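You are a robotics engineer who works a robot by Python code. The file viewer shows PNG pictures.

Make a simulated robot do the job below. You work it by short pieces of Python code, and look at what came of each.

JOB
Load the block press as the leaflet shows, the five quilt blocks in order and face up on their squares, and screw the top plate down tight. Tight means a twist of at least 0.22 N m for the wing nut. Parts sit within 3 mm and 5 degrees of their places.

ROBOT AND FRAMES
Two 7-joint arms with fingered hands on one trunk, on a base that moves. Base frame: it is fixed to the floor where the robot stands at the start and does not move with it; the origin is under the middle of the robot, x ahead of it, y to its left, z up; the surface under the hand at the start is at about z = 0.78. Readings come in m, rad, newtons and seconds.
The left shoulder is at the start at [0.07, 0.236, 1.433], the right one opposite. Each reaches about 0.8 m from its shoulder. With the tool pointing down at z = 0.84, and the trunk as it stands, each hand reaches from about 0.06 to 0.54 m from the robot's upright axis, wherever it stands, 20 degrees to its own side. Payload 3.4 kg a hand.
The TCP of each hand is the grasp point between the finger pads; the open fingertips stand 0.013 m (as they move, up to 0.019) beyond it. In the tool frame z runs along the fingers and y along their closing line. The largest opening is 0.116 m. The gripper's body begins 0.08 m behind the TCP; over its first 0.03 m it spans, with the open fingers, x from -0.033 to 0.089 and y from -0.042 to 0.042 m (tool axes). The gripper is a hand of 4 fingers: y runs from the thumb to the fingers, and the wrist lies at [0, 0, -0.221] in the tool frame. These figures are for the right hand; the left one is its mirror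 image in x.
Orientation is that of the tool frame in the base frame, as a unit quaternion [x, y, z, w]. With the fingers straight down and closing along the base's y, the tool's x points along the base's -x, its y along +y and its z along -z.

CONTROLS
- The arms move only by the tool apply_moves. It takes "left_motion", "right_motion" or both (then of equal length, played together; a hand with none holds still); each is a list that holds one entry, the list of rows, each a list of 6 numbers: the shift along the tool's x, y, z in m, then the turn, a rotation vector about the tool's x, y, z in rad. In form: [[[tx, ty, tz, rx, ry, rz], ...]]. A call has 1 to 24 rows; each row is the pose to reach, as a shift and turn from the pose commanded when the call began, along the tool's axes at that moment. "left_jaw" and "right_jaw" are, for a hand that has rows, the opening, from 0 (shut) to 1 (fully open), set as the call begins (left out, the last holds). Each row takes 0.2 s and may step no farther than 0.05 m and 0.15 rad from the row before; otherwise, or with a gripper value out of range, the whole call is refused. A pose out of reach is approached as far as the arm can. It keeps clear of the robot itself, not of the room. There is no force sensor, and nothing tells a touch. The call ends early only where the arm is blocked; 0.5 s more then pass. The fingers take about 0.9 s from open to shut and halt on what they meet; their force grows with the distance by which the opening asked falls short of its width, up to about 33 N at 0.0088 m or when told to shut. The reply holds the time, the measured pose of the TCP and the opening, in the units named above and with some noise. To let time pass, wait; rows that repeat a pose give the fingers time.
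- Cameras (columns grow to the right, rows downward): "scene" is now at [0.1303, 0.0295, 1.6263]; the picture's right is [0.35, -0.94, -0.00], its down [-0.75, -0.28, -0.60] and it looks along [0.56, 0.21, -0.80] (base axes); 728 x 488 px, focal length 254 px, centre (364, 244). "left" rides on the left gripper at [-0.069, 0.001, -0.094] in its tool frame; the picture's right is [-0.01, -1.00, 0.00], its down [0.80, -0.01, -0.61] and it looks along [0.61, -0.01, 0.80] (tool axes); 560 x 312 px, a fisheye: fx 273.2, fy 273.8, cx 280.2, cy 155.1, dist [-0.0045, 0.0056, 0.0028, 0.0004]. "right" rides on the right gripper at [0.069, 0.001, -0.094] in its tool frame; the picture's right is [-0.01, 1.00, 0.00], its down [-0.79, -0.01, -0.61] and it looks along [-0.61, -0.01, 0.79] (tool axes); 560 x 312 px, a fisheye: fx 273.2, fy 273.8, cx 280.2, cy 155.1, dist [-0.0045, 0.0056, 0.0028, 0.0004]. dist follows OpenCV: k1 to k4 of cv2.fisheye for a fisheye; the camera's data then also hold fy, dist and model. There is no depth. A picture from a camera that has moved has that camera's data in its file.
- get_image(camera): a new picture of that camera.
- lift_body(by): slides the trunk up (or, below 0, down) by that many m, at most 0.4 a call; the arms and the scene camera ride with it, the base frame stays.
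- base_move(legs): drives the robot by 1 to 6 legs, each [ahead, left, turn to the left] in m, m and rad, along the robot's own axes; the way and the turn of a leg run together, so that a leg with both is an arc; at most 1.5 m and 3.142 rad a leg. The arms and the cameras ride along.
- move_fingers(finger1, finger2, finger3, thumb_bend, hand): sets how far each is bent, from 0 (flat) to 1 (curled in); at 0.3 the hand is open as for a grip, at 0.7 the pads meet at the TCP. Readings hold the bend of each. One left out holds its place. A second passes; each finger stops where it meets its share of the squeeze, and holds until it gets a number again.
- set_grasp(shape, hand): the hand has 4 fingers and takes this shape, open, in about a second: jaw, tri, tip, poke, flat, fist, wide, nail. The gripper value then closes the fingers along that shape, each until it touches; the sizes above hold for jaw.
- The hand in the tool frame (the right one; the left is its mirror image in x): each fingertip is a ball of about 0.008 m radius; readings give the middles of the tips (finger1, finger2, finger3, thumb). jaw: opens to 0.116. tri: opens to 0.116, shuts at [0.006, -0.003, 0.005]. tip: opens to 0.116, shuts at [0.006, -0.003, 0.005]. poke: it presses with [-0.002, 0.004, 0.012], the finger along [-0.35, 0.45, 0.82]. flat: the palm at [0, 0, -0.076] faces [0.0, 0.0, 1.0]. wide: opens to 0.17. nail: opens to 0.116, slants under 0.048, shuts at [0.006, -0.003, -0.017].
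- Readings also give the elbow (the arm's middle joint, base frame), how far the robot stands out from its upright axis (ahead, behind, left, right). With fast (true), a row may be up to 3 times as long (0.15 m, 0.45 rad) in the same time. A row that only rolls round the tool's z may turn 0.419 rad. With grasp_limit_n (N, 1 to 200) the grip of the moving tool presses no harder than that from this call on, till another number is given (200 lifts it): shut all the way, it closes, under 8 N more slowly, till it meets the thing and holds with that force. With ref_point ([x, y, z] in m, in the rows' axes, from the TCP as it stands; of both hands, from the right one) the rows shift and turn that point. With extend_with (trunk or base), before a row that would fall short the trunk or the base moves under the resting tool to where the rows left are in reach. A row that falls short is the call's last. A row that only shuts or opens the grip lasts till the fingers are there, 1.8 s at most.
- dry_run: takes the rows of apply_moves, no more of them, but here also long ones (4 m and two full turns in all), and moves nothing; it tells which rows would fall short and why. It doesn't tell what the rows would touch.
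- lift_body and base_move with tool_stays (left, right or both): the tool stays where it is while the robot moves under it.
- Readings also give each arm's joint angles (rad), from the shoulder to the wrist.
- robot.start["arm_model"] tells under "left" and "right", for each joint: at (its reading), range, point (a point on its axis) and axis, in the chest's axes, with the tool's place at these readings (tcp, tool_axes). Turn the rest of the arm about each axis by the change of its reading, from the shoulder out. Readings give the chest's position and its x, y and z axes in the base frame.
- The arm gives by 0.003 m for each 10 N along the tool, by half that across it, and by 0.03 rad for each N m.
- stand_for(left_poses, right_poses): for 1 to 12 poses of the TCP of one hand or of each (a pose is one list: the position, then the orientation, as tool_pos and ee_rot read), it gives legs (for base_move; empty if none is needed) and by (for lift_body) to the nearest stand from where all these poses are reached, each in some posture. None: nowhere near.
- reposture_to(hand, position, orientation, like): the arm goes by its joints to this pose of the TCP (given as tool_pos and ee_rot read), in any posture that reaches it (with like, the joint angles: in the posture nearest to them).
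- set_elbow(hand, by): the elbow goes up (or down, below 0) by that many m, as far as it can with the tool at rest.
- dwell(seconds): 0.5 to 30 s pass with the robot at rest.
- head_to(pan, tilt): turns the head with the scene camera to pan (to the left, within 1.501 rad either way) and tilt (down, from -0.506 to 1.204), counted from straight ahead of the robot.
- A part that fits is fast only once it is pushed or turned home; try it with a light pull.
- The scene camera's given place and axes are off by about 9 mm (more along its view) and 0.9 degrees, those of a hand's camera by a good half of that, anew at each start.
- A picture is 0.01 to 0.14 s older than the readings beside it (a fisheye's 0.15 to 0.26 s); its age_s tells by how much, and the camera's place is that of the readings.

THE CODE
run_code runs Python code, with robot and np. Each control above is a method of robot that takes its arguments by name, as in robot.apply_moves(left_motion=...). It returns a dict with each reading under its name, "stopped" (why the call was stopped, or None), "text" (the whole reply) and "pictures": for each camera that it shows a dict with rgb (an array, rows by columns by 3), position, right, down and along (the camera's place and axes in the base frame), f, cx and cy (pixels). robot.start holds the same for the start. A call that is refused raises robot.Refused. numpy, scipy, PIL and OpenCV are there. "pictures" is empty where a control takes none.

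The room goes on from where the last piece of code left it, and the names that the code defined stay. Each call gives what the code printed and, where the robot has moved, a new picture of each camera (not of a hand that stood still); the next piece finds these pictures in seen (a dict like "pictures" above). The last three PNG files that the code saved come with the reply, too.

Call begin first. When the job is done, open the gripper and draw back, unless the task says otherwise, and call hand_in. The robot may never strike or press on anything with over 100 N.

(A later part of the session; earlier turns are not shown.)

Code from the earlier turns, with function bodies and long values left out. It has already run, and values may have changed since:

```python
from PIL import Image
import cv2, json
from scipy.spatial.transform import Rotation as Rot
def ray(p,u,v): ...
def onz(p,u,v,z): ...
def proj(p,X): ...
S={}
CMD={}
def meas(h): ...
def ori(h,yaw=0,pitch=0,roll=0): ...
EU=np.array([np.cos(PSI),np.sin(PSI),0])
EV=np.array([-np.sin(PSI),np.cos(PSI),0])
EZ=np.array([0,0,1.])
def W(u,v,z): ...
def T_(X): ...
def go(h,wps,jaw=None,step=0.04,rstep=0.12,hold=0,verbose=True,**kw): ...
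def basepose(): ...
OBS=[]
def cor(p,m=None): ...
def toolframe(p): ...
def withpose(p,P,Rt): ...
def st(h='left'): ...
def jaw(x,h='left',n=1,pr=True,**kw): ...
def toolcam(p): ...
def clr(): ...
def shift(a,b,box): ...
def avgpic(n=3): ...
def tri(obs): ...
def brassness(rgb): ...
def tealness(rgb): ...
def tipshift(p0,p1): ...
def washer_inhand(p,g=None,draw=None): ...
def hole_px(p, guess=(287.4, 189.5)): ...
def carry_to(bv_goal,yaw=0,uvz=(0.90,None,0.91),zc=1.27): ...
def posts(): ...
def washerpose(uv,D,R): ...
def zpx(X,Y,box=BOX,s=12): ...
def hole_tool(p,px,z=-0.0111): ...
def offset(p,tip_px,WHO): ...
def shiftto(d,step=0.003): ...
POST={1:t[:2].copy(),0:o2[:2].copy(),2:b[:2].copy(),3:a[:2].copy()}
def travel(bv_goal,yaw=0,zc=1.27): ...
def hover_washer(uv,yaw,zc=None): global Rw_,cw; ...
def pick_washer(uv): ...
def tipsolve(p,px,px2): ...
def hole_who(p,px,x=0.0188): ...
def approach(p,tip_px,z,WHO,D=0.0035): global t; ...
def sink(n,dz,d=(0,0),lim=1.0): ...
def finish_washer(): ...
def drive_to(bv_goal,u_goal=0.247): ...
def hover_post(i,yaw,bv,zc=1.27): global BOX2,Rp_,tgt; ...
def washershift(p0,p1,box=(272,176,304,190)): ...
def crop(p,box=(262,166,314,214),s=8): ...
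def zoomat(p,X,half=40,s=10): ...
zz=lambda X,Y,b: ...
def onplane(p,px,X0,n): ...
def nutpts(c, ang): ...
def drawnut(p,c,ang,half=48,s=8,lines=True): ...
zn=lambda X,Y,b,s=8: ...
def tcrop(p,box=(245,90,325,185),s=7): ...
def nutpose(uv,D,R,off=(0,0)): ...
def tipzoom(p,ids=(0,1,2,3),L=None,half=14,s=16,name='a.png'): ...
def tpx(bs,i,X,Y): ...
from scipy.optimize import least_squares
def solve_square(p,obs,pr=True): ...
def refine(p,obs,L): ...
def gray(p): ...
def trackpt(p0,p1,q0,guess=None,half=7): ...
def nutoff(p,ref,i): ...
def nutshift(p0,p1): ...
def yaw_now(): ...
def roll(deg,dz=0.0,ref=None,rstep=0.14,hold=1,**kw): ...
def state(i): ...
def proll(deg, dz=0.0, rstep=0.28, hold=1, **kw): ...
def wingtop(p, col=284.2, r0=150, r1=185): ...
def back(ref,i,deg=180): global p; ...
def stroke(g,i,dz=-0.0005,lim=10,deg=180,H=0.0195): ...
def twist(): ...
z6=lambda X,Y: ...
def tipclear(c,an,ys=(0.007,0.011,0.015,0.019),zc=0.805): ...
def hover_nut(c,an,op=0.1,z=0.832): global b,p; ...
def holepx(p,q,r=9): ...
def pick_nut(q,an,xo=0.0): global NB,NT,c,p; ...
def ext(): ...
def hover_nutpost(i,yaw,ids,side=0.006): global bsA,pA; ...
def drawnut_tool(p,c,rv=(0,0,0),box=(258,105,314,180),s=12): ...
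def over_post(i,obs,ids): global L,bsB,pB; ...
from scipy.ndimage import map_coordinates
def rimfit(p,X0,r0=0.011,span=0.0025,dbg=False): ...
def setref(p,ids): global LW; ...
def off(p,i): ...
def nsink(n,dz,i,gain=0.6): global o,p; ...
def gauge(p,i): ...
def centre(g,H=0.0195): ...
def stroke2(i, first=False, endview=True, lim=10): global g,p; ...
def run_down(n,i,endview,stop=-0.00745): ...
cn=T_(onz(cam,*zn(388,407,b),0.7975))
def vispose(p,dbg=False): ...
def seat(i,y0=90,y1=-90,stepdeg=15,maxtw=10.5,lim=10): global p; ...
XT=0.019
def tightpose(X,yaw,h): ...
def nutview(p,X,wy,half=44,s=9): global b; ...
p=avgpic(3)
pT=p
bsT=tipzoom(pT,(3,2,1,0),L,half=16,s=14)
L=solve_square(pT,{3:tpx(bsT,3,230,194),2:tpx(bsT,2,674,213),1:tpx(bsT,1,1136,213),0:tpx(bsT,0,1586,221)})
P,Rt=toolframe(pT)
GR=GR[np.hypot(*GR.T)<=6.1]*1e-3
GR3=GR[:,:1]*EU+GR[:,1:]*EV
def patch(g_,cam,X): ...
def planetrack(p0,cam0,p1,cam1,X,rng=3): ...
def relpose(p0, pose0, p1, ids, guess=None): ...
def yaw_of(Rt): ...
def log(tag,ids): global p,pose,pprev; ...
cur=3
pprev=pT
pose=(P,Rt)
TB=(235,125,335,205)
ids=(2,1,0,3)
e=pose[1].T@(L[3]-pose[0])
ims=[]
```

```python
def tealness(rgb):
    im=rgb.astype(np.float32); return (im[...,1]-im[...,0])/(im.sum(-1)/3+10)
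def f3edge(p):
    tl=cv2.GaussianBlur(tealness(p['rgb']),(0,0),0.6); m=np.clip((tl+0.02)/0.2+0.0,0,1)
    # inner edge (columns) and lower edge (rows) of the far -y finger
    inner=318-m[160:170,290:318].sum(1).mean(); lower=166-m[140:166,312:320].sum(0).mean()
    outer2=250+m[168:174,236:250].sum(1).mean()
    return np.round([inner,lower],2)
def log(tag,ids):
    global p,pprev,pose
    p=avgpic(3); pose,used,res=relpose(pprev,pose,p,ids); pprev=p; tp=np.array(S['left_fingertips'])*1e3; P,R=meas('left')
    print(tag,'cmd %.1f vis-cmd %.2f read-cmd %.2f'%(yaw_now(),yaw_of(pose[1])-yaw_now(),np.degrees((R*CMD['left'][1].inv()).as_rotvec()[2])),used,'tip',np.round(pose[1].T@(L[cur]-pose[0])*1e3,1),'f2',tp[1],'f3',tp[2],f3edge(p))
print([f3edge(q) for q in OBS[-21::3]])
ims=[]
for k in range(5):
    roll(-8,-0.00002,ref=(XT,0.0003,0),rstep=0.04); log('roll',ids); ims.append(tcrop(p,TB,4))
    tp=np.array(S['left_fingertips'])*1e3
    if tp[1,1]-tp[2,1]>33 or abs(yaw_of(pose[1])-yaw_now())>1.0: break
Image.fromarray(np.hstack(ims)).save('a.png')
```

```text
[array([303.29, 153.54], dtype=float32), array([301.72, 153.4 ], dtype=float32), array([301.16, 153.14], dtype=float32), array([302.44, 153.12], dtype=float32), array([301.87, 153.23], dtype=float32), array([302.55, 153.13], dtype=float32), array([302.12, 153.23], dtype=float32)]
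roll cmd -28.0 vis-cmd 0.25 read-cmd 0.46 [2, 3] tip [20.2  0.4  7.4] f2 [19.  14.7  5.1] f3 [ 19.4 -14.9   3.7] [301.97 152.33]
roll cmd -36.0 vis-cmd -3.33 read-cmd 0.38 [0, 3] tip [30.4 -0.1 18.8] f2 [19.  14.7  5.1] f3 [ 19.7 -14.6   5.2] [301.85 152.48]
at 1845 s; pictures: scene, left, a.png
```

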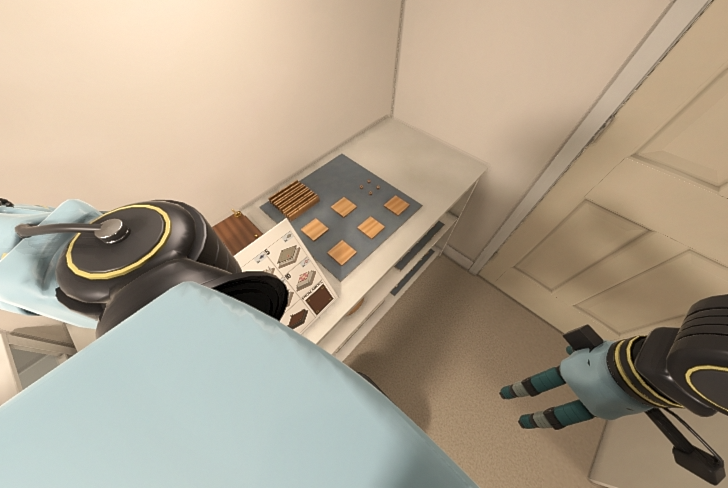

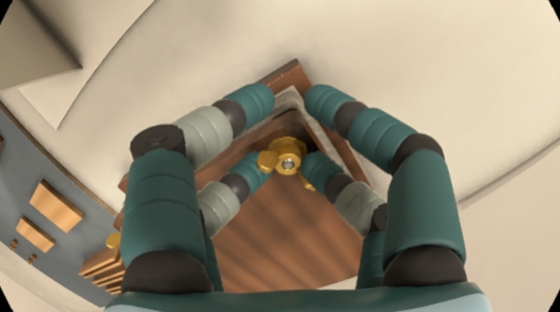

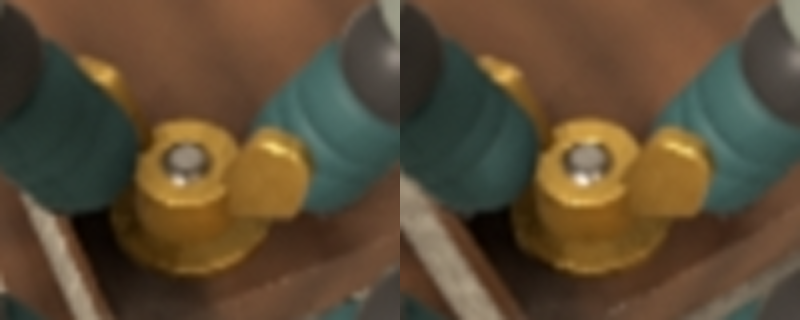

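```python
def handmask(p):
    m=np.zeros((312,560),np.uint8)
    cv2.fillPoly(m,[np.array([(95,312),(108,150),(140,118),(225,76),(275,78),(275,200),(235,215),(215,285),(358,285),(345,215),(300,200),(300,78),(345,76),(440,125),(475,160),(490,312)])],1)
    m[280:]=1; m[130:200,255:320]=1
    yy,xx=np.mgrid[:312,:560]; m[np.hypot(xx-280,yy-155)>285]=1; m[:6]=1; m[:,:6]=1; m[:,-6:]=1
    return m
def motion(p0,p1,pr=True):
    # small motion of the hand between two pictures, against the room and against the press
    g0,g1=[cv2.cvtColor(q['rgb'],cv2.COLOR_RGB2GRAY) for q in (p0,p1)]
    g1=np.clip(g1.astype(np.float32)*np.median(g0[handmask(p0)==0]/(g1[handmask(p0)==0]+1e-3)),0,255).astype(np.uint8)
    pts=cv2.goodFeaturesToTrack(g0,150,0.003,7,mask=cv2.erode(1-handmask(p0),np.ones((11,11),np.uint8)),blockSize=5)
    nx,ok,er=cv2.calcOpticalFlowPyrLK(g0,g1,pts,None,winSize=(11,11),maxLevel=1,criteria=(3,50,0.001))
    pts,nx=pts[ok[:,0]==1,0],nx[ok[:,0]==1,0]; P0,R0=toolframe(p0); cam0=cor(p0); cen=np.mean([L[k] for k in L],0)
    gx,gy=cv2.Sobel(g0,cv2.CV_32F,1,0),cv2.Sobel(g0,cv2.CV_32F,0,1)
    X=[];Wt=[];onp=[];keep=[]
    for j,q in enumerate(pts):
        d=ray(cam0,*q)
        if d[2]/np.linalg.norm(d)>-0.12: continue
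        x=onz(cam0,*q,0.848); a=np.abs(T_(x-cen)[:2]).max()<0.103
        if not a:
            x=onz(cam0,*q,0.789); u_=T_(x)
            if np.abs(T_(x-cen)[:2]).max()<0.11 or u_[0]>1.075 or u_[0]<0.62: continue
        c0,r0=int(q[0]),int(q[1]); G=np.c_[gx[r0-5:r0+6,c0-5:c0+6].ravel(),gy[r0-5:r0+6,c0-5:c0+6].ravel()]; ev,V=np.linalg.eigh(G.T@G)
        Wt.append((V*np.minimum(np.sqrt(np.maximum(ev,0))/300,1)).T); X.append(x); onp.append(a); keep.append(j)
    X=np.array(X);Wt=np.array(Wt);onp=np.array(onp);nx=nx[keep]; out={}
    for name,sel in (('all',onp|~onp),('room',~onp),('press',onp)):
        if sel.sum()<5: continue
        def f(x):
            cam=cor(withpose(p0,P0+R0@x[:3],R0@Rot.from_rotvec(x[3:]).as_matrix()))
            return np.r_[np.einsum('nij,nj->ni',Wt[sel],proj(cam,X[sel])-nx[sel]).ravel()/0.08,x[:3]/0.003,x[3:]/0.01]
        s=least_squares(f,np.zeros(6),x_scale=1e-3,loss='soft_l1'); sd=np.sqrt(np.diag(np.linalg.inv(s.jac.T@s.jac))); out[name]=s.x
        if pr: print('  ',name,sel.sum(),'shift mm',np.round(s.x[:3]*1e3,2),'turn mrad',np.round(s.x[3:]*1e3,2),'+-',round(sd[5]*1e3,2))
    return out
pl=avgpic(4); ql=S['left_joint angles']
jaw(0.28,n=3,pr=False); pu=avgpic(4); print(ql,S['left_joint angles'])
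m=motion(pl,pu)
Image.fromarray(np.hstack([tcrop(pl,TB,7),tcrop(pu,TB,7)])).save('a.png')
```

```text
[1.532, 2.217, -2.442, 1.63, 1.531, -0.672, -1.183] [1.534, 2.217, -2.442, 1.628, 1.531, -0.67, -1.194]
   all 82 shift mm [0.85 0.36 0.72] turn mrad [1.1  3.99 7.72] +- 0.14
   room 73 shift mm [ 1.01 -0.23  0.32] turn mrad [0.17 1.18 8.44] +- 0.16
   press 9 shift mm [17.4  -0.35 27.91] turn mrad [  8.17 184.24  16.11] +- 1.87
at 1847 s; pictures: scene, left, a.png
```

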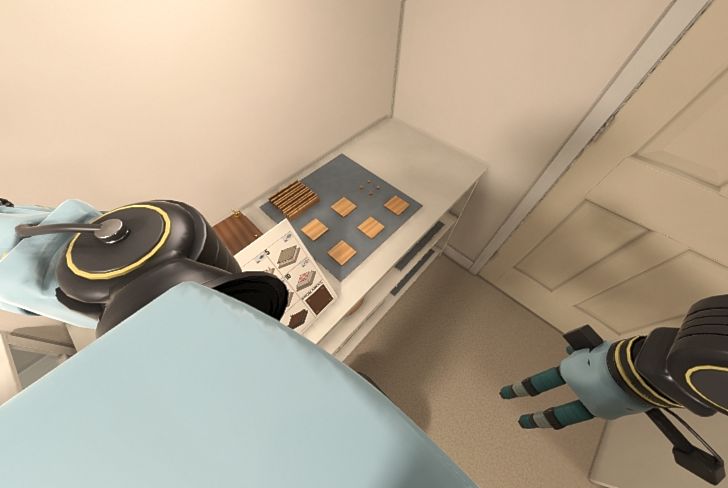

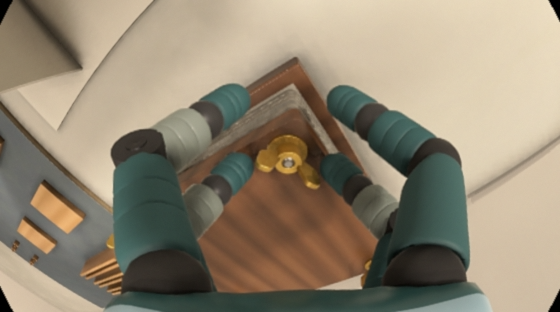

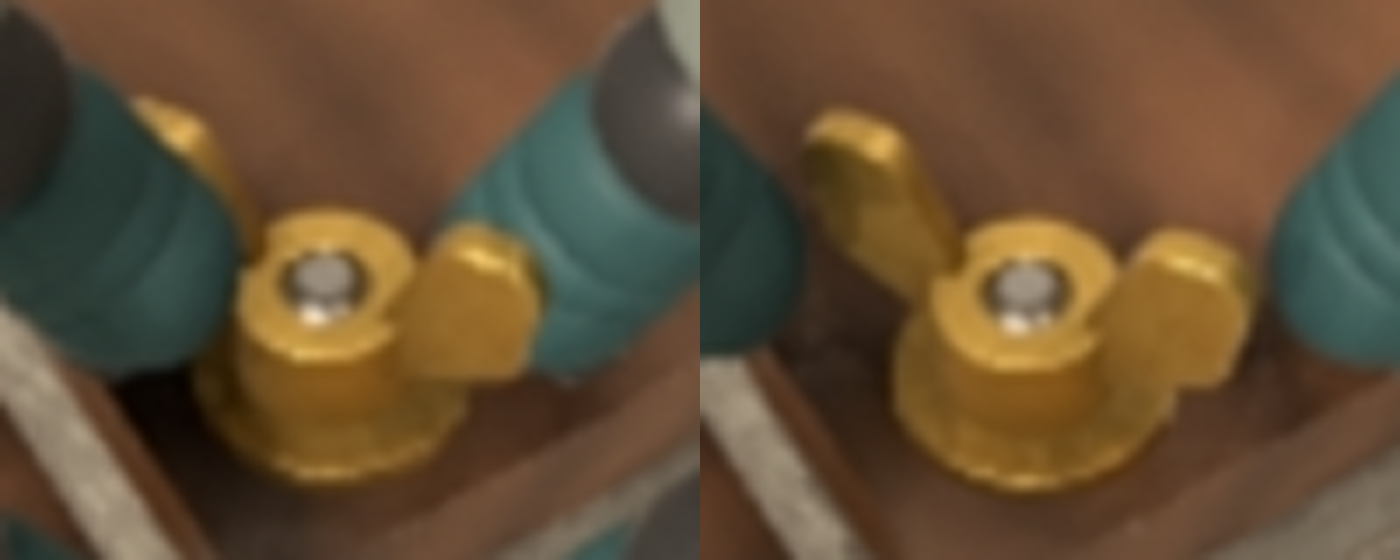

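```python
def motion(p0,p1,pr=True,_m=motion):
    return _m(p0,p1,pr=False)
def handmask(p):
    m=np.zeros((312,560),np.uint8)
    cv2.fillPoly(m,[np.array([(92,312),(104,150),(135,116),(222,76),(275,78),(275,200),(235,215),(222,285),(352,285),(345,215),(300,200),(300,78),(348,76),(445,122),(478,158),(492,312)])],1)
    m[280:]=1; m[130:200,235:345]=1
    yy,xx=np.mgrid[:312,:560]; m[np.hypot(xx-280,yy-155)>285]=1; m[:6]=1; m[:,:6]=1; m[:,-6:]=1
    return m
def stage(deg,pre=4,op=0.11):
    # back off a little, narrow the pair, turn by deg beyond the last pose, then measure the spring-back
    global pl,pu
    if pre: roll(pre,0,ref=(XT,0.0003,0),rstep=0.08)
    jaw(op,n=2,pr=False); roll(-deg-pre,-0.001*deg/360,ref=(XT,0.0003,0),rstep=0.04,hold=2)
    pl=avgpic(4); ql=np.array(S['left_joint angles']); tp=np.array(S['left_fingertips'])*1e3
    jaw(0.28,n=3,pr=False); pu=avgpic(4); m=motion(pl,pu)['room']; dq=np.array(S['left_joint angles'])-ql
    print('yaw %.0f springback %.1f mrad (q7 %.0f) -> %.2f N m; shift'%(yaw_now(),m[5]*1e3,-dq[6]*1e3,m[5]/0.03),np.round(m[:3]*1e3,2),'f2',tp[1],'f3',tp[2],f3edge(pl))
    return m[5]
ims=[]
for k in range(2):
    sb=stage(15); ims+=[tcrop(pl,TB,5),tcrop(pu,TB,5)]
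    if sb>0.014: break
Image.fromarray(np.hstack(ims)).save('a.png')
```

```text
yaw -51 springback 8.6 mrad (q7 7) -> 0.29 N m; shift [ 1.18 -0.16  0.79] f2 [19.  15.8  5.7] f3 [ 19.3 -16.2   5.3] [302.98 152.45]
yaw -66 springback 11.8 mrad (q7 13) -> 0.39 N m; shift [1.21 0.79 0.77] f2 [19.8 16.6  5.2] f3 [ 18.5 -15.9   4.9] [302.69 152.51]
at 1863 s; pictures: scene, left, a.png
```

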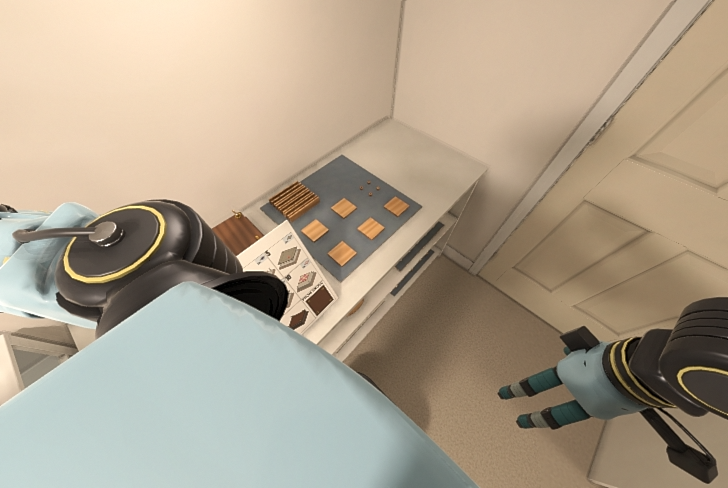

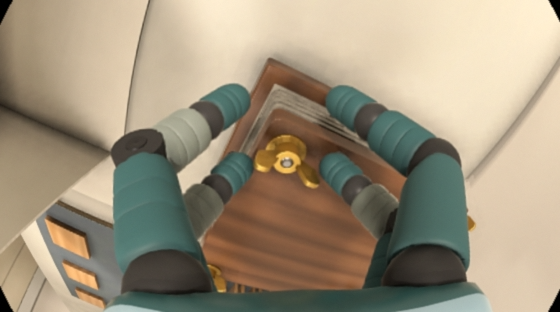

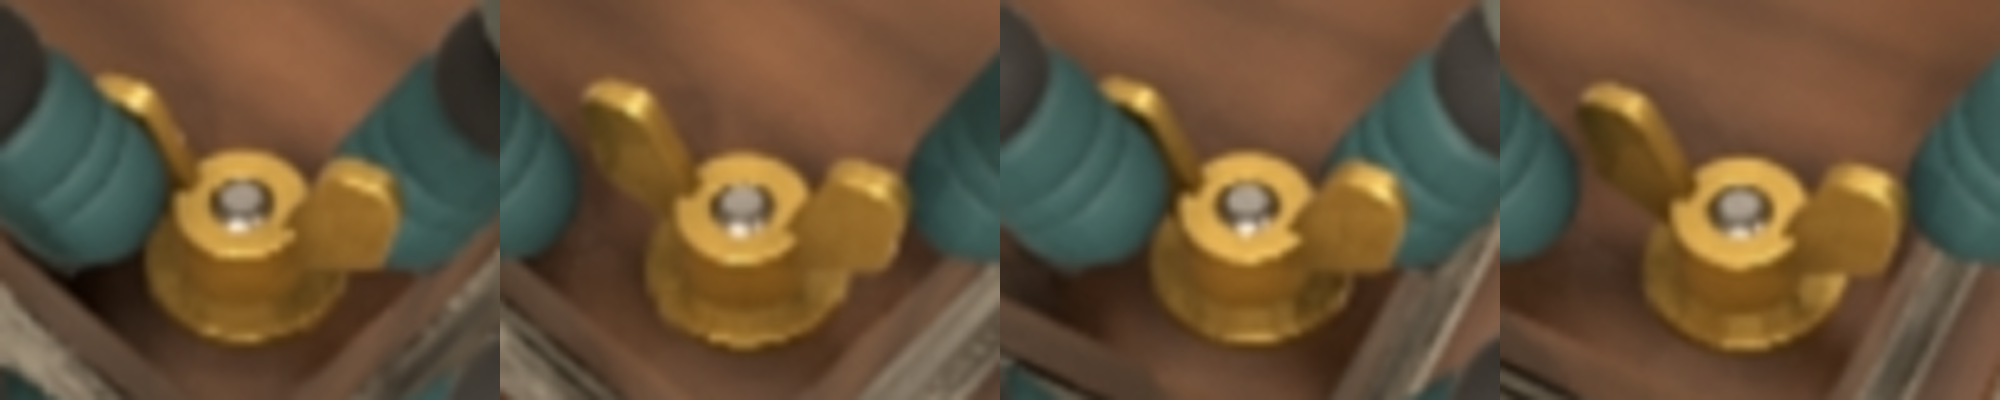

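```python
def nut_in_tool(p,q,z):
    return onz(toolcam(p),*q,z)
def tipcentre(p,q0):
    # grey post tip inside the brass hub
    b=brassness(p['rgb']); x0,y0=int(round(q0[0])),int(round(q0[1])); r=9; yy,xx=np.mgrid[y0-r:y0+r+1,x0-r:x0+r+1]; a=b[y0-r:y0+r+1,x0-r:x0+r+1]
    m=(xx-q0[0])**2+((yy-q0[1])/0.8)**2<r*r; th=(np.percentile(a[m],5)+np.percentile(a[m],90))/2; w=m*np.clip((th-a)/0.08+0.5,0,1)
    return np.array([(w*xx).sum(),(w*yy).sum()])/w.sum()
def findtip(p,q0):
    for k in range(3): q0=tipcentre(p,q0)
    return q0
def wingfit(p,c,a0,rng=25,near_only=False):
    # wing angle (deg, anticlockwise from tool x seen from above) by edge strength along the model outline
    cam=toolcam(p); im=p['rgb'].astype(np.float32); br=cv2.GaussianBlur((im[...,0]+im[...,1]*0.6-1.8*im[...,2])/(im.sum(-1)/3+15),(0,0),0.5)
    prof=np.array([(7.5,-5.5),(16,0),(17.2,8.3),(16.3,10),(12.8,11),(10.2,9.2),(7,1)])*1e-3; best=[]
    for a in np.arange(a0-rng,a0+rng,0.5):
        e1=np.array([np.cos(np.radians(a)),-np.sin(np.radians(a)),0]); n=np.array([e1[1],-e1[0],0]); sc=0
        for sg in ((-1,) if near_only else (1,-1)):
            V=np.vstack([c+sg*prof[:,:1]*e1-prof[:,1:]*[0,0,1]+y*n for y in (0.0015,-0.0015)]); q=proj(cam,V); hull=cv2.convexHull(q.astype(np.float32))[:,0]; ctr=hull.mean(0); hub=proj(cam,[c+[0,0,0.004]])[0]
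            for u,v in zip(hull,np.roll(hull,-1,0)):
                ln=np.linalg.norm(v-u); nn=np.array([v[1]-u[1],u[0]-v[0]])/(ln+1e-9); nn*=np.sign(nn@(u-ctr)); s_=u+(v-u)*np.linspace(0.1,0.9,5)[:,None]; s_=s_[np.linalg.norm(s_-hub,axis=1)>19]
                if len(s_): sc+=ln/5*np.sum(map_coordinates(br,(s_-0.9*nn).T[::-1],order=1)-map_coordinates(br,(s_+0.9*nn).T[::-1],order=1))
        best.append((sc,a))
    return max(best)[1]
def shownut(p,c,a,box=(240,120,335,205),s=7):
    return drawnut_tool(p,c,(0,0,-np.radians(a)),box,s)
q=findtip(pu,(287,163)); c=nut_in_tool(pu,q,0.0072); a=wingfit(pu,c,60); print(q,c,a,'wing yaw',yaw_now()+a)
Image.fromarray(shownut(pu,c,a)).save('a.png')
for q_ in OBS[-75::3]:
    R_=q_['cmd'][1]; y_=yaw_of(R_.as_matrix()); qq=findtip(q_,(287,163)); c_=nut_in_tool(q_,qq,0.0072)
    if abs(c_[0]-0.019)<0.004: print(round(y_),np.round(q_['tips'][1,1]*1e3),np.round(c_*1e3,1),wingfit(q_,c_,55,near_only=True))
```

```text
[286.5507 162.2391] [ 0.0178 -0.0005  0.0072] 68.0 wing yaw 1.9999999999999858
18 24.0 [18.1 -0.7  7.2] 45.5
18 24.0 [19.6  1.1  7.2] 49.0
18 8.0 [20.3  1.9  7.2] 36.0
12 8.0 [20.4  2.   7.2] 39.0
6 8.0 [20.4  1.9  7.2] 39.5
6 25.0 [19.   0.4  7.2] 56.5
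18 25.0 [18.5  1.4  7.2] 41.0
18 25.0 [19.7 -2.   7.2] 41.0
18 15.0 [19.7 -2.   7.2] 41.5
11 15.0 [19.7 -1.5  7.2] 48.0
4 15.0 [18.9 -1.1  7.2] 54.5
-2 13.0 [19.2 -2.1  7.2] 61.0
-8 15.0 [19.  -1.2  7.2] 66.5
-14 15.0 [18.8 -1.4  7.2] 65.5
-20 15.0 [19.3 -1.3  7.2] 66.0
-28 15.0 [18.7 -1.4  7.2] 65.5
-36 15.0 [18.7 -1.2  7.2] 65.0
-36 14.0 [18.7 -1.4  7.2] 64.5
-36 14.0 [18.7 -1.4  7.2] 64.5
-36 23.0 [17.8 -1.2  7.2] 72.5
-51 16.0 [18.6 -0.3  7.2] 68.5
-51 25.0 [18.  -0.3  7.2] 72.5
-51 25.0 [18.  -0.3  7.2] 72.5
-66 17.0 [18.2  0.2  7.2] 69.0
-66 25.0 [17.7 -0.5  7.2] 72.0
at 1863 s; pictures: a.png
```

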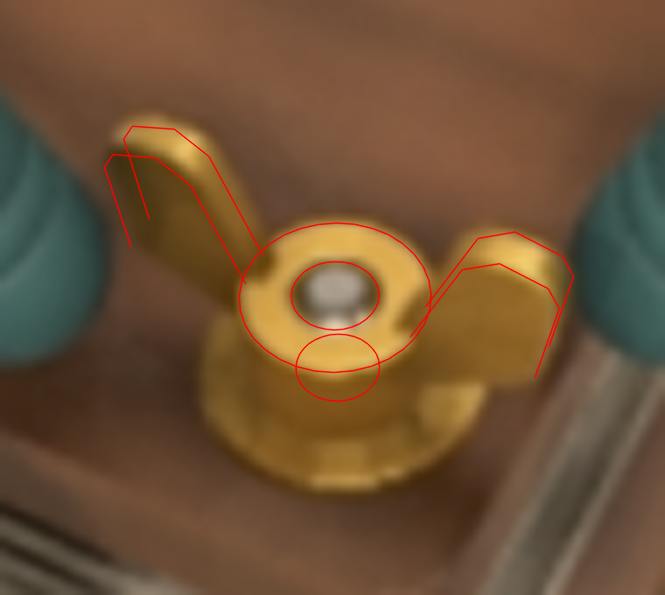

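```python
Xn=CMD['left'][0]+CMD['left'][1].apply(c)   # hub top in the commanded frame
WY=2.0
def calpose(y,yaw,h=0.0085):
    R=ori('left',np.radians(yaw)); return Xn+h*EZ-R.apply([0.007,y,0]),R
shiftto([0,0,0.02],0.006); jaw(0.35,n=2,pr=False)
go('left',[calpose(-0.009,WY+6,0.028)+(0.008,)],rstep=0.1,hold=1,verbose=False)
go('left',[calpose(-0.009,WY+4,0.0095)+(0.005,)],hold=1,verbose=False)
jaw(0.2,n=3,pr=False); go('left',[calpose(-0.009,WY+2,0.0095)+(0.005,)],hold=2,verbose=False)
pc0=avgpic(4); print(S['left_fingertips']); CB=(270,125,370,205); ims=[tcrop(pc0,CB,5)]
def fdef(p0,p1): return np.round(trackpt(p0,p1,(325,167),half=11)-(325,167),2),np.round(trackpt(p0,p1,(243,168),half=11)-(243,168),2)
for k,y in enumerate((-0.012,-0.014,-0.016)):
    go('left',[calpose(y,WY+1-k,0.0095)+(0.001,)],hold=2,verbose=False); pl=avgpic(4); print(y,fdef(pc0,pl),S['left_fingertips'][2],'nut',np.round(nut_in_tool(pl,findtip(pl,proj(toolcam(pl),[np.array([0.007,y,0.0095])])[0]),0.0095)*1e3,1)); ims.append(tcrop(pl,CB,5))
Image.fromarray(np.hstack(ims)).save('a.png')
```

```text
[[-0.0191, 0.0189, 0.0037], [0.0194, 0.0196, 0.0049], [0.0196, -0.0204, 0.0045], [-0.0175, -0.0189, 0.0058]]
-0.012 (array([ 1.25, -0.27]), array([0.38, 0.19])) [0.0188, -0.0197, 0.005] nut [  6.3 -12.6   9.5]
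-0.014 (array([ 3.65, -1.12]), array([1.06, 0.84])) [0.0194, -0.0201, 0.0051] nut [  7.1 -14.    9.5]
-0.016 (array([ 4.76, -1.21]), array([2.34, 2.33])) [0.0194, -0.0201, 0.0051] nut [  6.8 -14.4   9.5]
at 1877 s; pictures: scene, left, a.png
```

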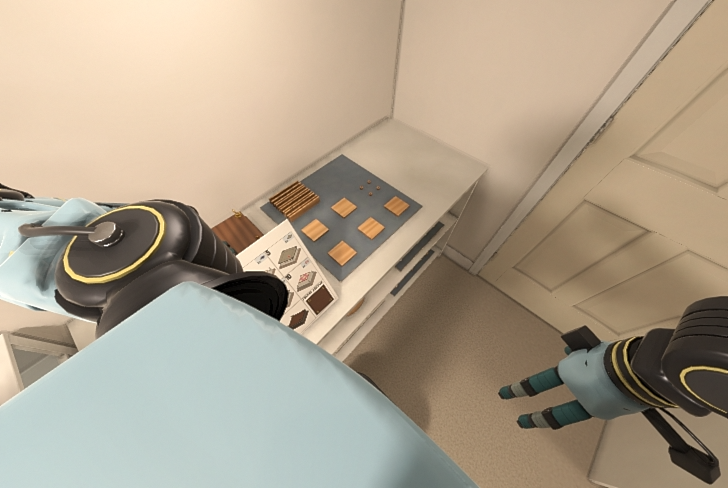

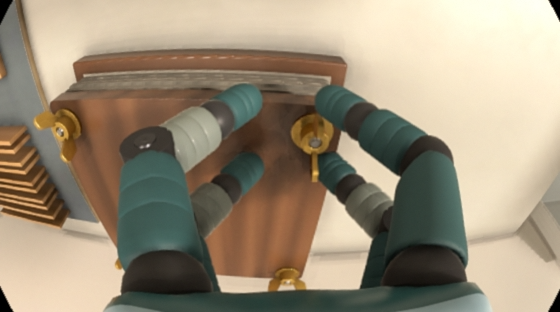

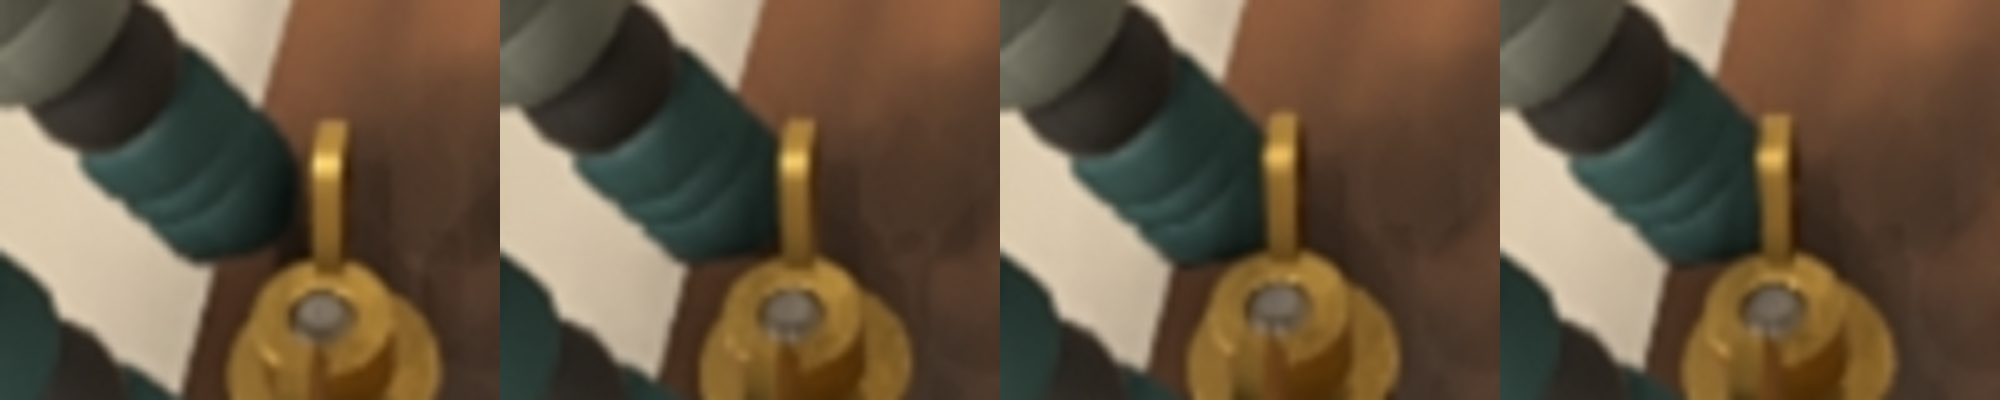

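```python
jaw(0.35,n=3,pr=False); pu=avgpic(4); m=motion(pl,pu)['room']; print(np.round(m*1e3,2), np.array(pu['q'])-pl['q'])
# finger give from the part of the finger that the wing does not cover
g0,g1=tealness(pc0['rgb']),tealness(pl['rgb'])
for box in ((332,155,356,176),(340,172,372,200),(322,148,345,162)):
    print(box,np.round(shift(cv2.GaussianBlur(g0,(0,0),0.6),cv2.GaussianBlur(g1,(0,0),0.6),box),2))
a_=cv2.resize(pc0['rgb'][140:205,305:385][::-1,::-1],None,fx=9,fy=9,interpolation=cv2.INTER_CUBIC); b_=cv2.resize(pl['rgb'][140:205,305:385][::-1,::-1],None,fx=9,fy=9,interpolation=cv2.INTER_CUBIC)
Image.fromarray(np.hstack([a_,b_])).save('a.png')
```

```text
[-0.    3.09  0.52 -0.85  2.48  2.36] [ 0.002 -0.002  0.     0.     0.     0.001 -0.002]
(332, 155, 356, 176) [ 2.43 -0.9 ]
(340, 172, 372, 200) [ 1.25 -0.04]
(322, 148, 345, 162) [ 3.33 -0.51]
at 1879 s; pictures: scene, left, a.png
```

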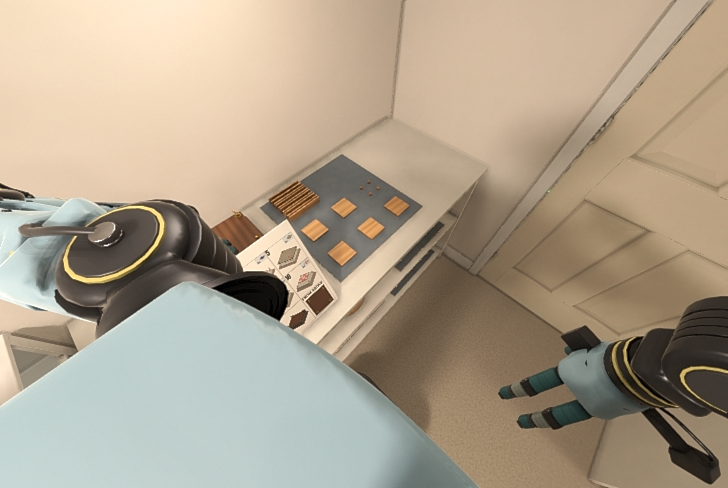

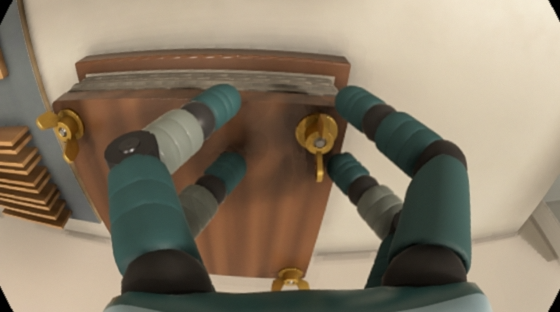

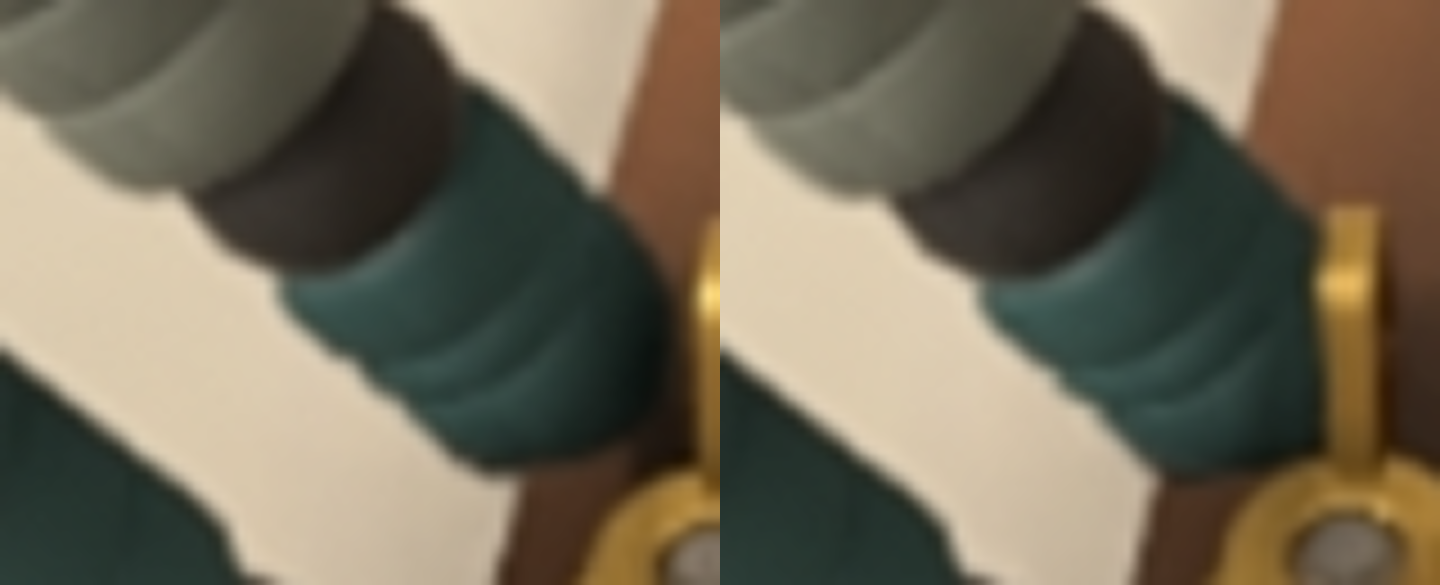

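```python
for i in L: POST[i]=T_(L[i])[:2]
ZTIP=0.8556
def locate(i,rel0=None,show=True,rng=25):
    # nut axis and wing angle from the present picture; height from the mean of commanded and read pose
    global p,cn,WY
    p=avgpic(3); P,Rt=toolframe(p); h=(P[2]+CMD['left'][0][2]+T_(S['left_tool_pos'])[2])/3-ZTIP
    q0=proj(cor(p),[W(*POST[i],ZTIP)])[0]; q=findtip(p,q0); cn=nut_in_tool(p,q,h+0.0003)
    a=wingfit(p,cn,((WY-yaw_now()+90)%180-90) if rel0 is None else rel0,rng=rng); WY=yaw_now()+a; POST[i]=T_(P+Rt@cn)[:2]
    print('nut',i,'in tool',np.round(cn*1e3,1),'rel',a,'wing yaw %.1f'%WY,'at',POST[i])
    qq=proj(toolcam(p),[cn])[0]; return shownut(p,cn,a,box=(int(qq[0])-46,int(qq[1])-40,int(qq[0])+46,int(qq[1])+40),s=5)
def visit(i,bv,zc,wy,rel=48):
    global WY
    WY=wy; yaw=(wy-rel+90)%180-90; jaw(0.28,n=1,pr=False); shiftto([0,0,0.025],0.008)
    if abs(basepose()[1]-bv)>0.03: travel(bv,np.radians(0),zc)
    X=W(*POST[i],ZTIP); P_,R_=tightpose(X,yaw,0.045); go('left',[(P_,R_,0.015),(P_-[0,0,0.014],R_,0.006)],rstep=0.12,hold=2); st(); print(clr())
    return locate(i)
im=visit(1,0.63,1.26,14); Image.fromarray(im).save('a.png')
```

```text
chest [0.2558 0.8002 1.2635]
q [1.405, 2.318, -1.948, 1.674, 1.642, -1.061, -0.674] elbow [0.7106 0.8902 1.2776] chest z 1.2635
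base u,v,h [ 0.2432  0.6293 -1.579 ] t 1886.5
tool [0.8892 0.531  0.912 ] leaflet 0.187
left at uvz [0.9912 0.5741 0.887 ] err mm [ 1.  -1.3  0.4] rot err [-0.001 -0.004  0.003] gap 0.0335 t 1889.2
q [1.667, 2.1, -2.161, 1.011, 1.813, -1.115, -1.705] elbow [0.7256 0.67   1.2313] chest z 1.2628
0.188
nut 1 in tool [18.6 -0.4 31.8] rel 47.5 wing yaw 13.5 at [1.0065 0.5654]
at 1890 s; pictures: scene, right, left, a.png
```

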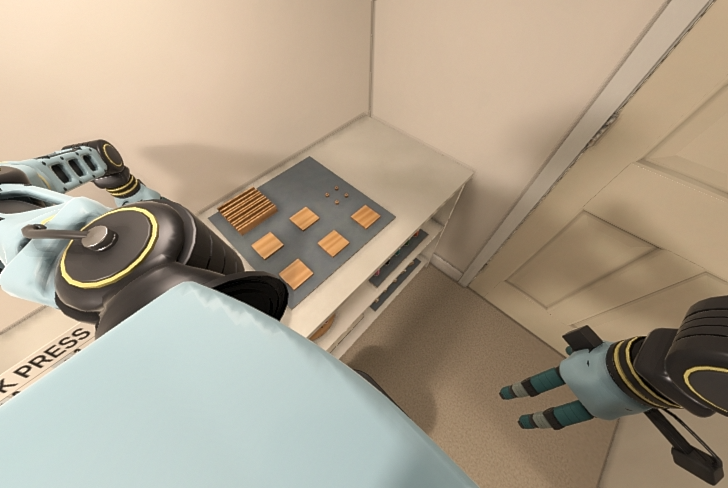

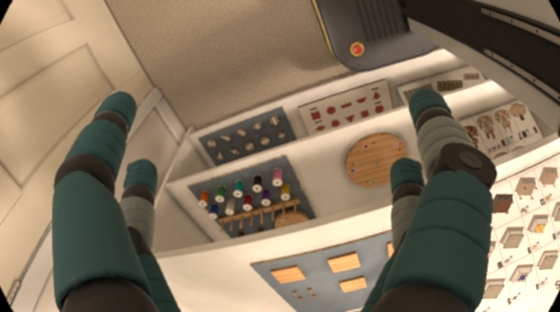

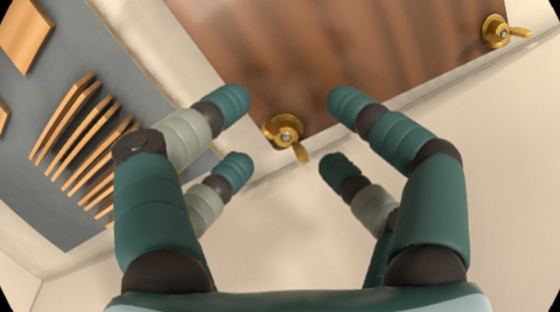

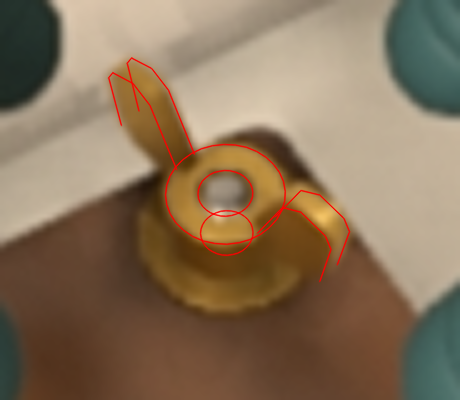

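```python
def lower(i,h=0.0078):
    e=cn-[XT-0.0002,0.0,h]; go('left',[(CMD['left'][0]+CMD['left'][1].apply([e[0],e[1],0]),None,0.003),(CMD['left'][0]+CMD['left'][1].apply(e),None,0.005)],hold=2,verbose=False)
    im=locate(i); recentre(); return im
def recentre(h=0.0078):
    e=cn-[XT-0.0004,0.0,h]; assert np.abs(e).max()<0.004,e
    if np.abs(e[:2]).max()>0.0005 or abs(e[2])>0.0012: go('left',[(CMD['left'][0]+CMD['left'][1].apply(e*[1,1,0.6]),None,0.003)],hold=0,verbose=False)
def stage_to(i,turn):
    # turn the nut by about `turn` degrees from where it stands
    rel=(WY-yaw_now()+90)%180-90; rel=rel if rel>0 else rel+180
    pre=max(0,rel-63); deg=turn+68-rel; assert yaw_now()-deg>-96,(yaw_now(),deg)
    sb=stage(deg,pre=pre); ims.append(tcrop(pl,(240,125,332,205),5)); ims.append(locate(i,rel0=68,rng=14)); return sb
ims=[lower(1)]
sb=stage_to(1,18); recentre()
if sb<0.012: sb=stage_to(1,17)
Image.fromarray(np.hstack(ims)).save('a.png')
```

```text
nut 1 in tool [18.7 -0.8  8.2] rel 48.0 wing yaw 14.0 at [1.0059 0.5647]
yaw -72 springback 9.8 mrad (q7 9) -> 0.33 N m; shift [-0.89 -0.51  0.18] f2 [18.7 16.2  4.5] f3 [ 18.6 -15.    5.3] [302.38 153.08]
nut 1 in tool [18.7  0.5  7.1] rel 64.5 wing yaw -7.5 at [1.0056 0.567 ]
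yaw -92 springback 12.8 mrad (q7 12) -> 0.43 N m; shift [-1.02  0.34  0.56] f2 [19.1 16.2  4.6] f3 [ 19.  -16.2   5.2] [302.84 152.95]
nut 1 in tool [18.4  0.   7.2] rel 66.0 wing yaw -26.5 at [1.0057 0.5665]
at 1911 s; pictures: scene, left
```

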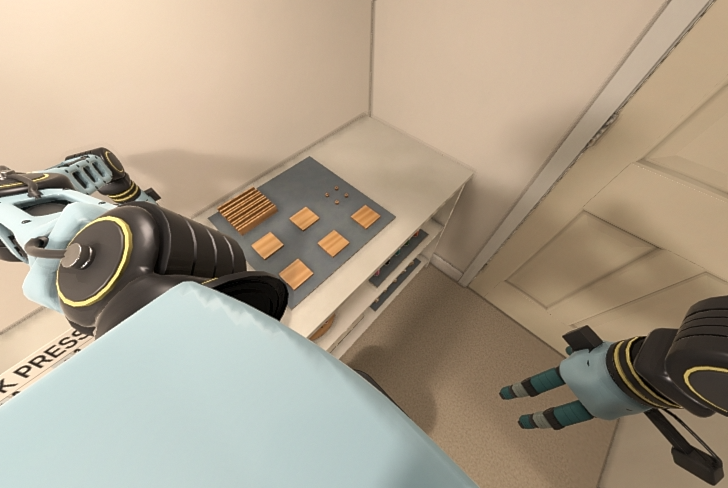

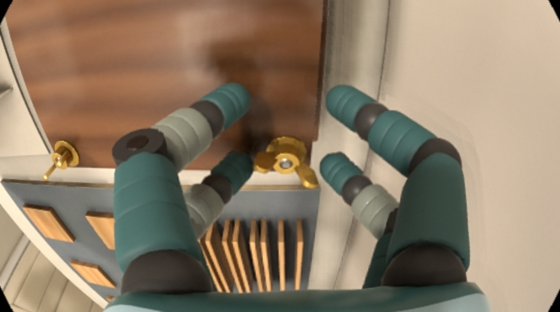

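```python
WYS={3:2.0,1:WY}
im=visit(0,0.78,1.26,80); ims=[im]
assert abs(cn[0]-0.019)<0.004 and abs(cn[1])<0.004 and 35<WY-yaw_now()<60
ims.append(lower(0))
sb=stage_to(0,22); recentre()
Image.fromarray(np.hstack(ims)).save('b.png')
```

```text
q [1.426, 2.29, -1.958, 1.616, 1.655, -1.07, -0.7] elbow [0.7074 0.7201 1.2734] chest z 1.2634
base u,v,h [ 0.2485  0.7841 -1.585 ] t 1918.2
tool [0.9056 0.6806 0.9102] leaflet 0.193
left at uvz [0.9946 0.7045 0.8868] err mm [-0.4 -0.2  0.2] rot err [-0.001  0.002  0.005] gap 0.0326 t 1920.7
q [1.616, 2.046, -2.171, 1.016, 1.874, -1.089, -0.522] elbow [0.7406 0.8106 1.244 ] chest z 1.2635
0.197
nut 0 in tool [20.8 -0.3 31.4] rel 50.5 wing yaw 82.5 at [1.0123 0.7143]
nut 0 in tool [19.   0.4  7.4] rel 48.5 wing yaw 80.5 at [1.0127 0.7146]
yaw -10 springback 7.2 mrad (q7 2) -> 0.24 N m; shift [-0.68  0.85 -0.07] f2 [19.2 15.1  5. ] f3 [ 18.5 -15.4   4. ] [302.34 153.72]
nut 0 in tool [19.9 -0.4  7.7] rel 61.0 wing yaw 51.5 at [1.0124 0.7143]
at 1932 s; pictures: scene, right, left, b.png
```

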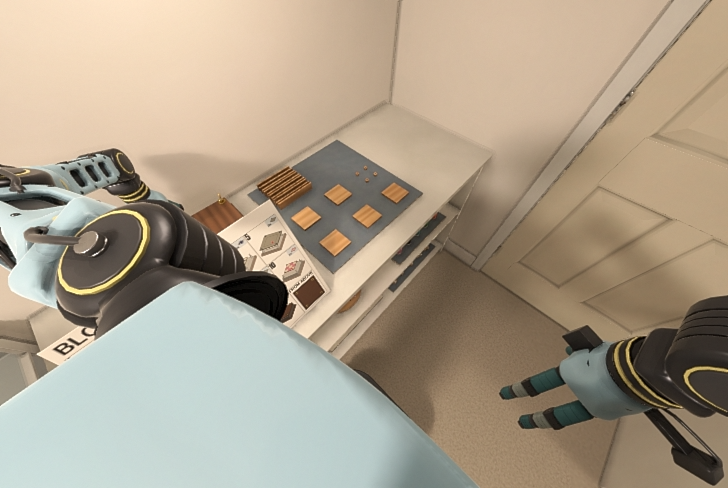

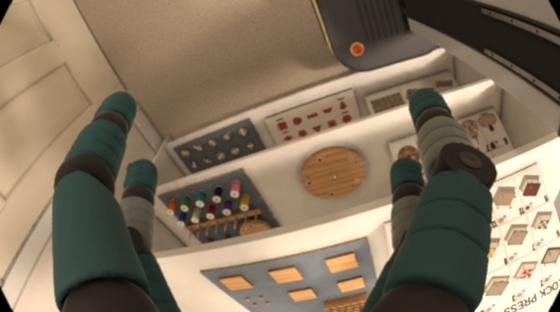

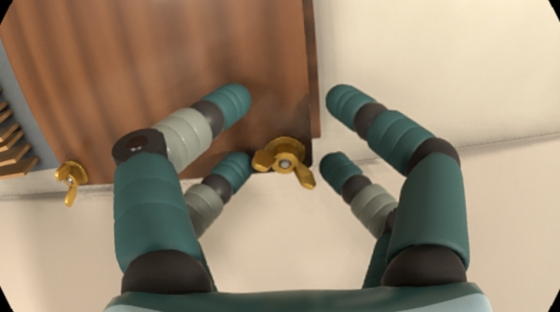

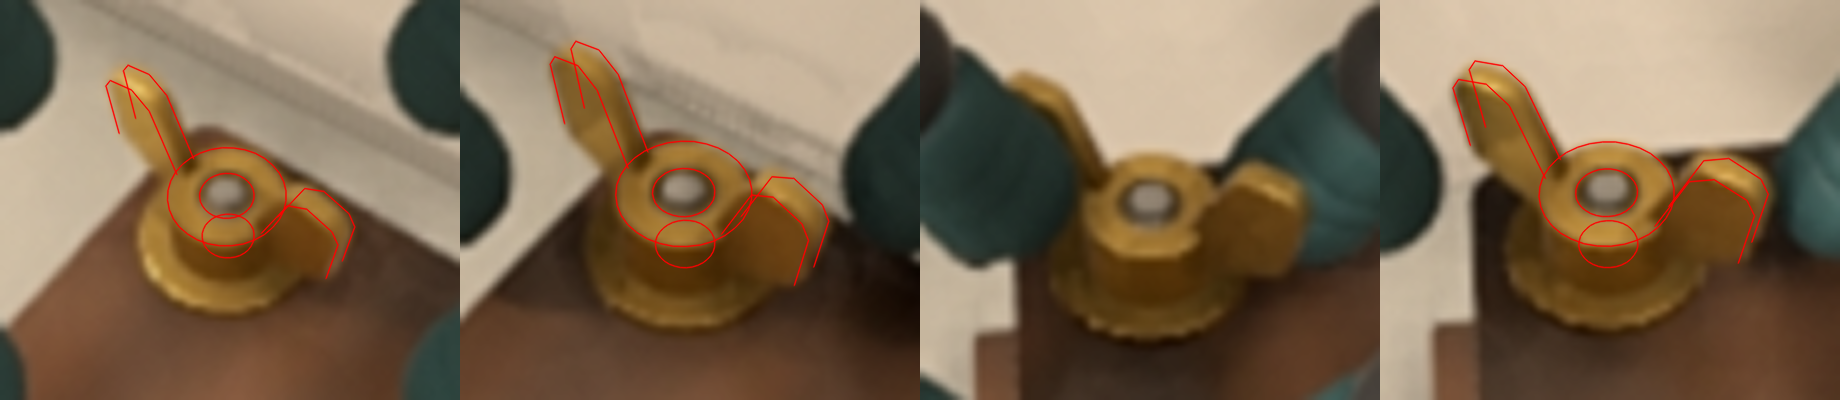

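```python
ims=[]
for k in range(3):
    sb=stage_to(0,15); recentre()
    if sb>0.0122: break
Image.fromarray(np.hstack(ims)).save('b.png')
```

```text
yaw -32 springback 7.3 mrad (q7 7) -> 0.24 N m; shift [-0.57 -1.25  0.01] f2 [19.2 14.4  5.5] f3 [ 19.1 -14.4   5.1] [302.94 152.88]
nut 0 in tool [17.6  0.7  7.6] rel 62.5 wing yaw 31.0 at [1.0127 0.7154]
yaw -52 springback 10.0 mrad (q7 9) -> 0.33 N m; shift [-0.01  0.    0.77] f2 [19.  15.8  4.1] f3 [ 18.8 -16.    5.2] [303.37 152.23]
nut 0 in tool [19.4  0.3  8. ] rel 64.0 wing yaw 12.0 at [1.0117 0.7153]
yaw -71 springback 10.7 mrad (q7 10) -> 0.36 N m; shift [ 0.14 -0.05  0.13] f2 [18.9 15.6  4.6] f3 [ 18.8 -15.    4.8] [302.25 152.66]
nut 0 in tool [17.7  0.5  7.3] rel 64.5 wing yaw -6.5 at [1.0115 0.7169]
at 1957 s; pictures: scene, left
```

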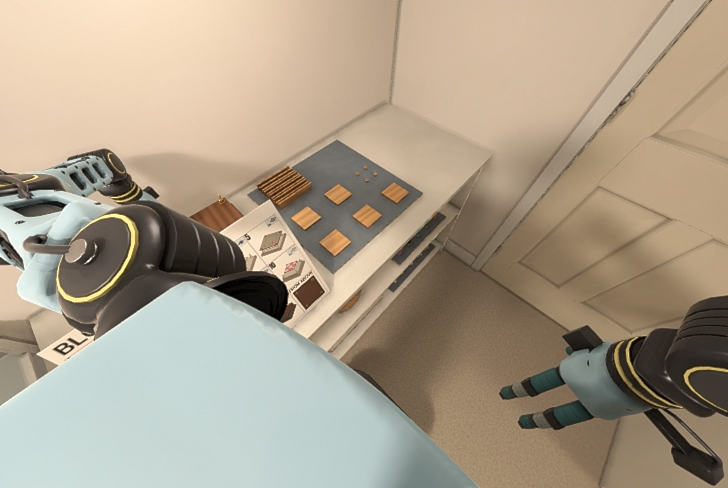

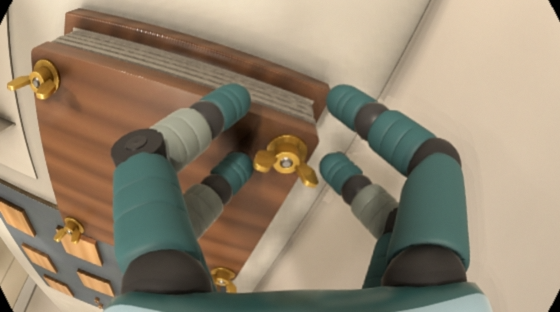

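```python
ims=[]
sb=stage_to(0,15); WYS[0]=WY
im=visit(2,0.66,1.33,33); ims.append(im)
Image.fromarray(np.hstack(ims)).save('c.png')
```

```text
yaw -90 springback 13.4 mrad (q7 11) -> 0.45 N m; shift [ 0.53 -0.42  3.19] f2 [19.3 15.8  5. ] f3 [ 18.6 -16.1   5.7] [303.17 153.01]
nut 0 in tool [18.8 -0.2  7.3] rel 65.5 wing yaw -24.0 at [1.0118 0.7159]
chest [0.2505 0.7811 1.3296]
q [1.548, 2.199, -2.213, 1.508, 1.635, -0.911, -0.7] elbow [0.7205 0.8479 1.3169] chest z 1.3296
base u,v,h [ 0.2439  0.6598 -1.584 ] t 1974.7
tool [0.8972 0.5628 0.9093] leaflet 0.202
left at uvz [0.837  0.5753 0.8862] err mm [-0.4 -0.5 -0.4] rot err [-0.002  0.     0.003] gap 0.0333 t 1976.8
q [1.468, 2.267, -2.288, 1.731, 1.501, -0.773, -0.78] elbow [0.7072 0.7434 1.3277] chest z 1.3285
0.146
nut 2 in tool [19.  -2.2 31.2] rel 38.0 wing yaw 23.0 at [0.8556 0.5717]
at 1977 s; pictures: scene, right, left, c.png
```

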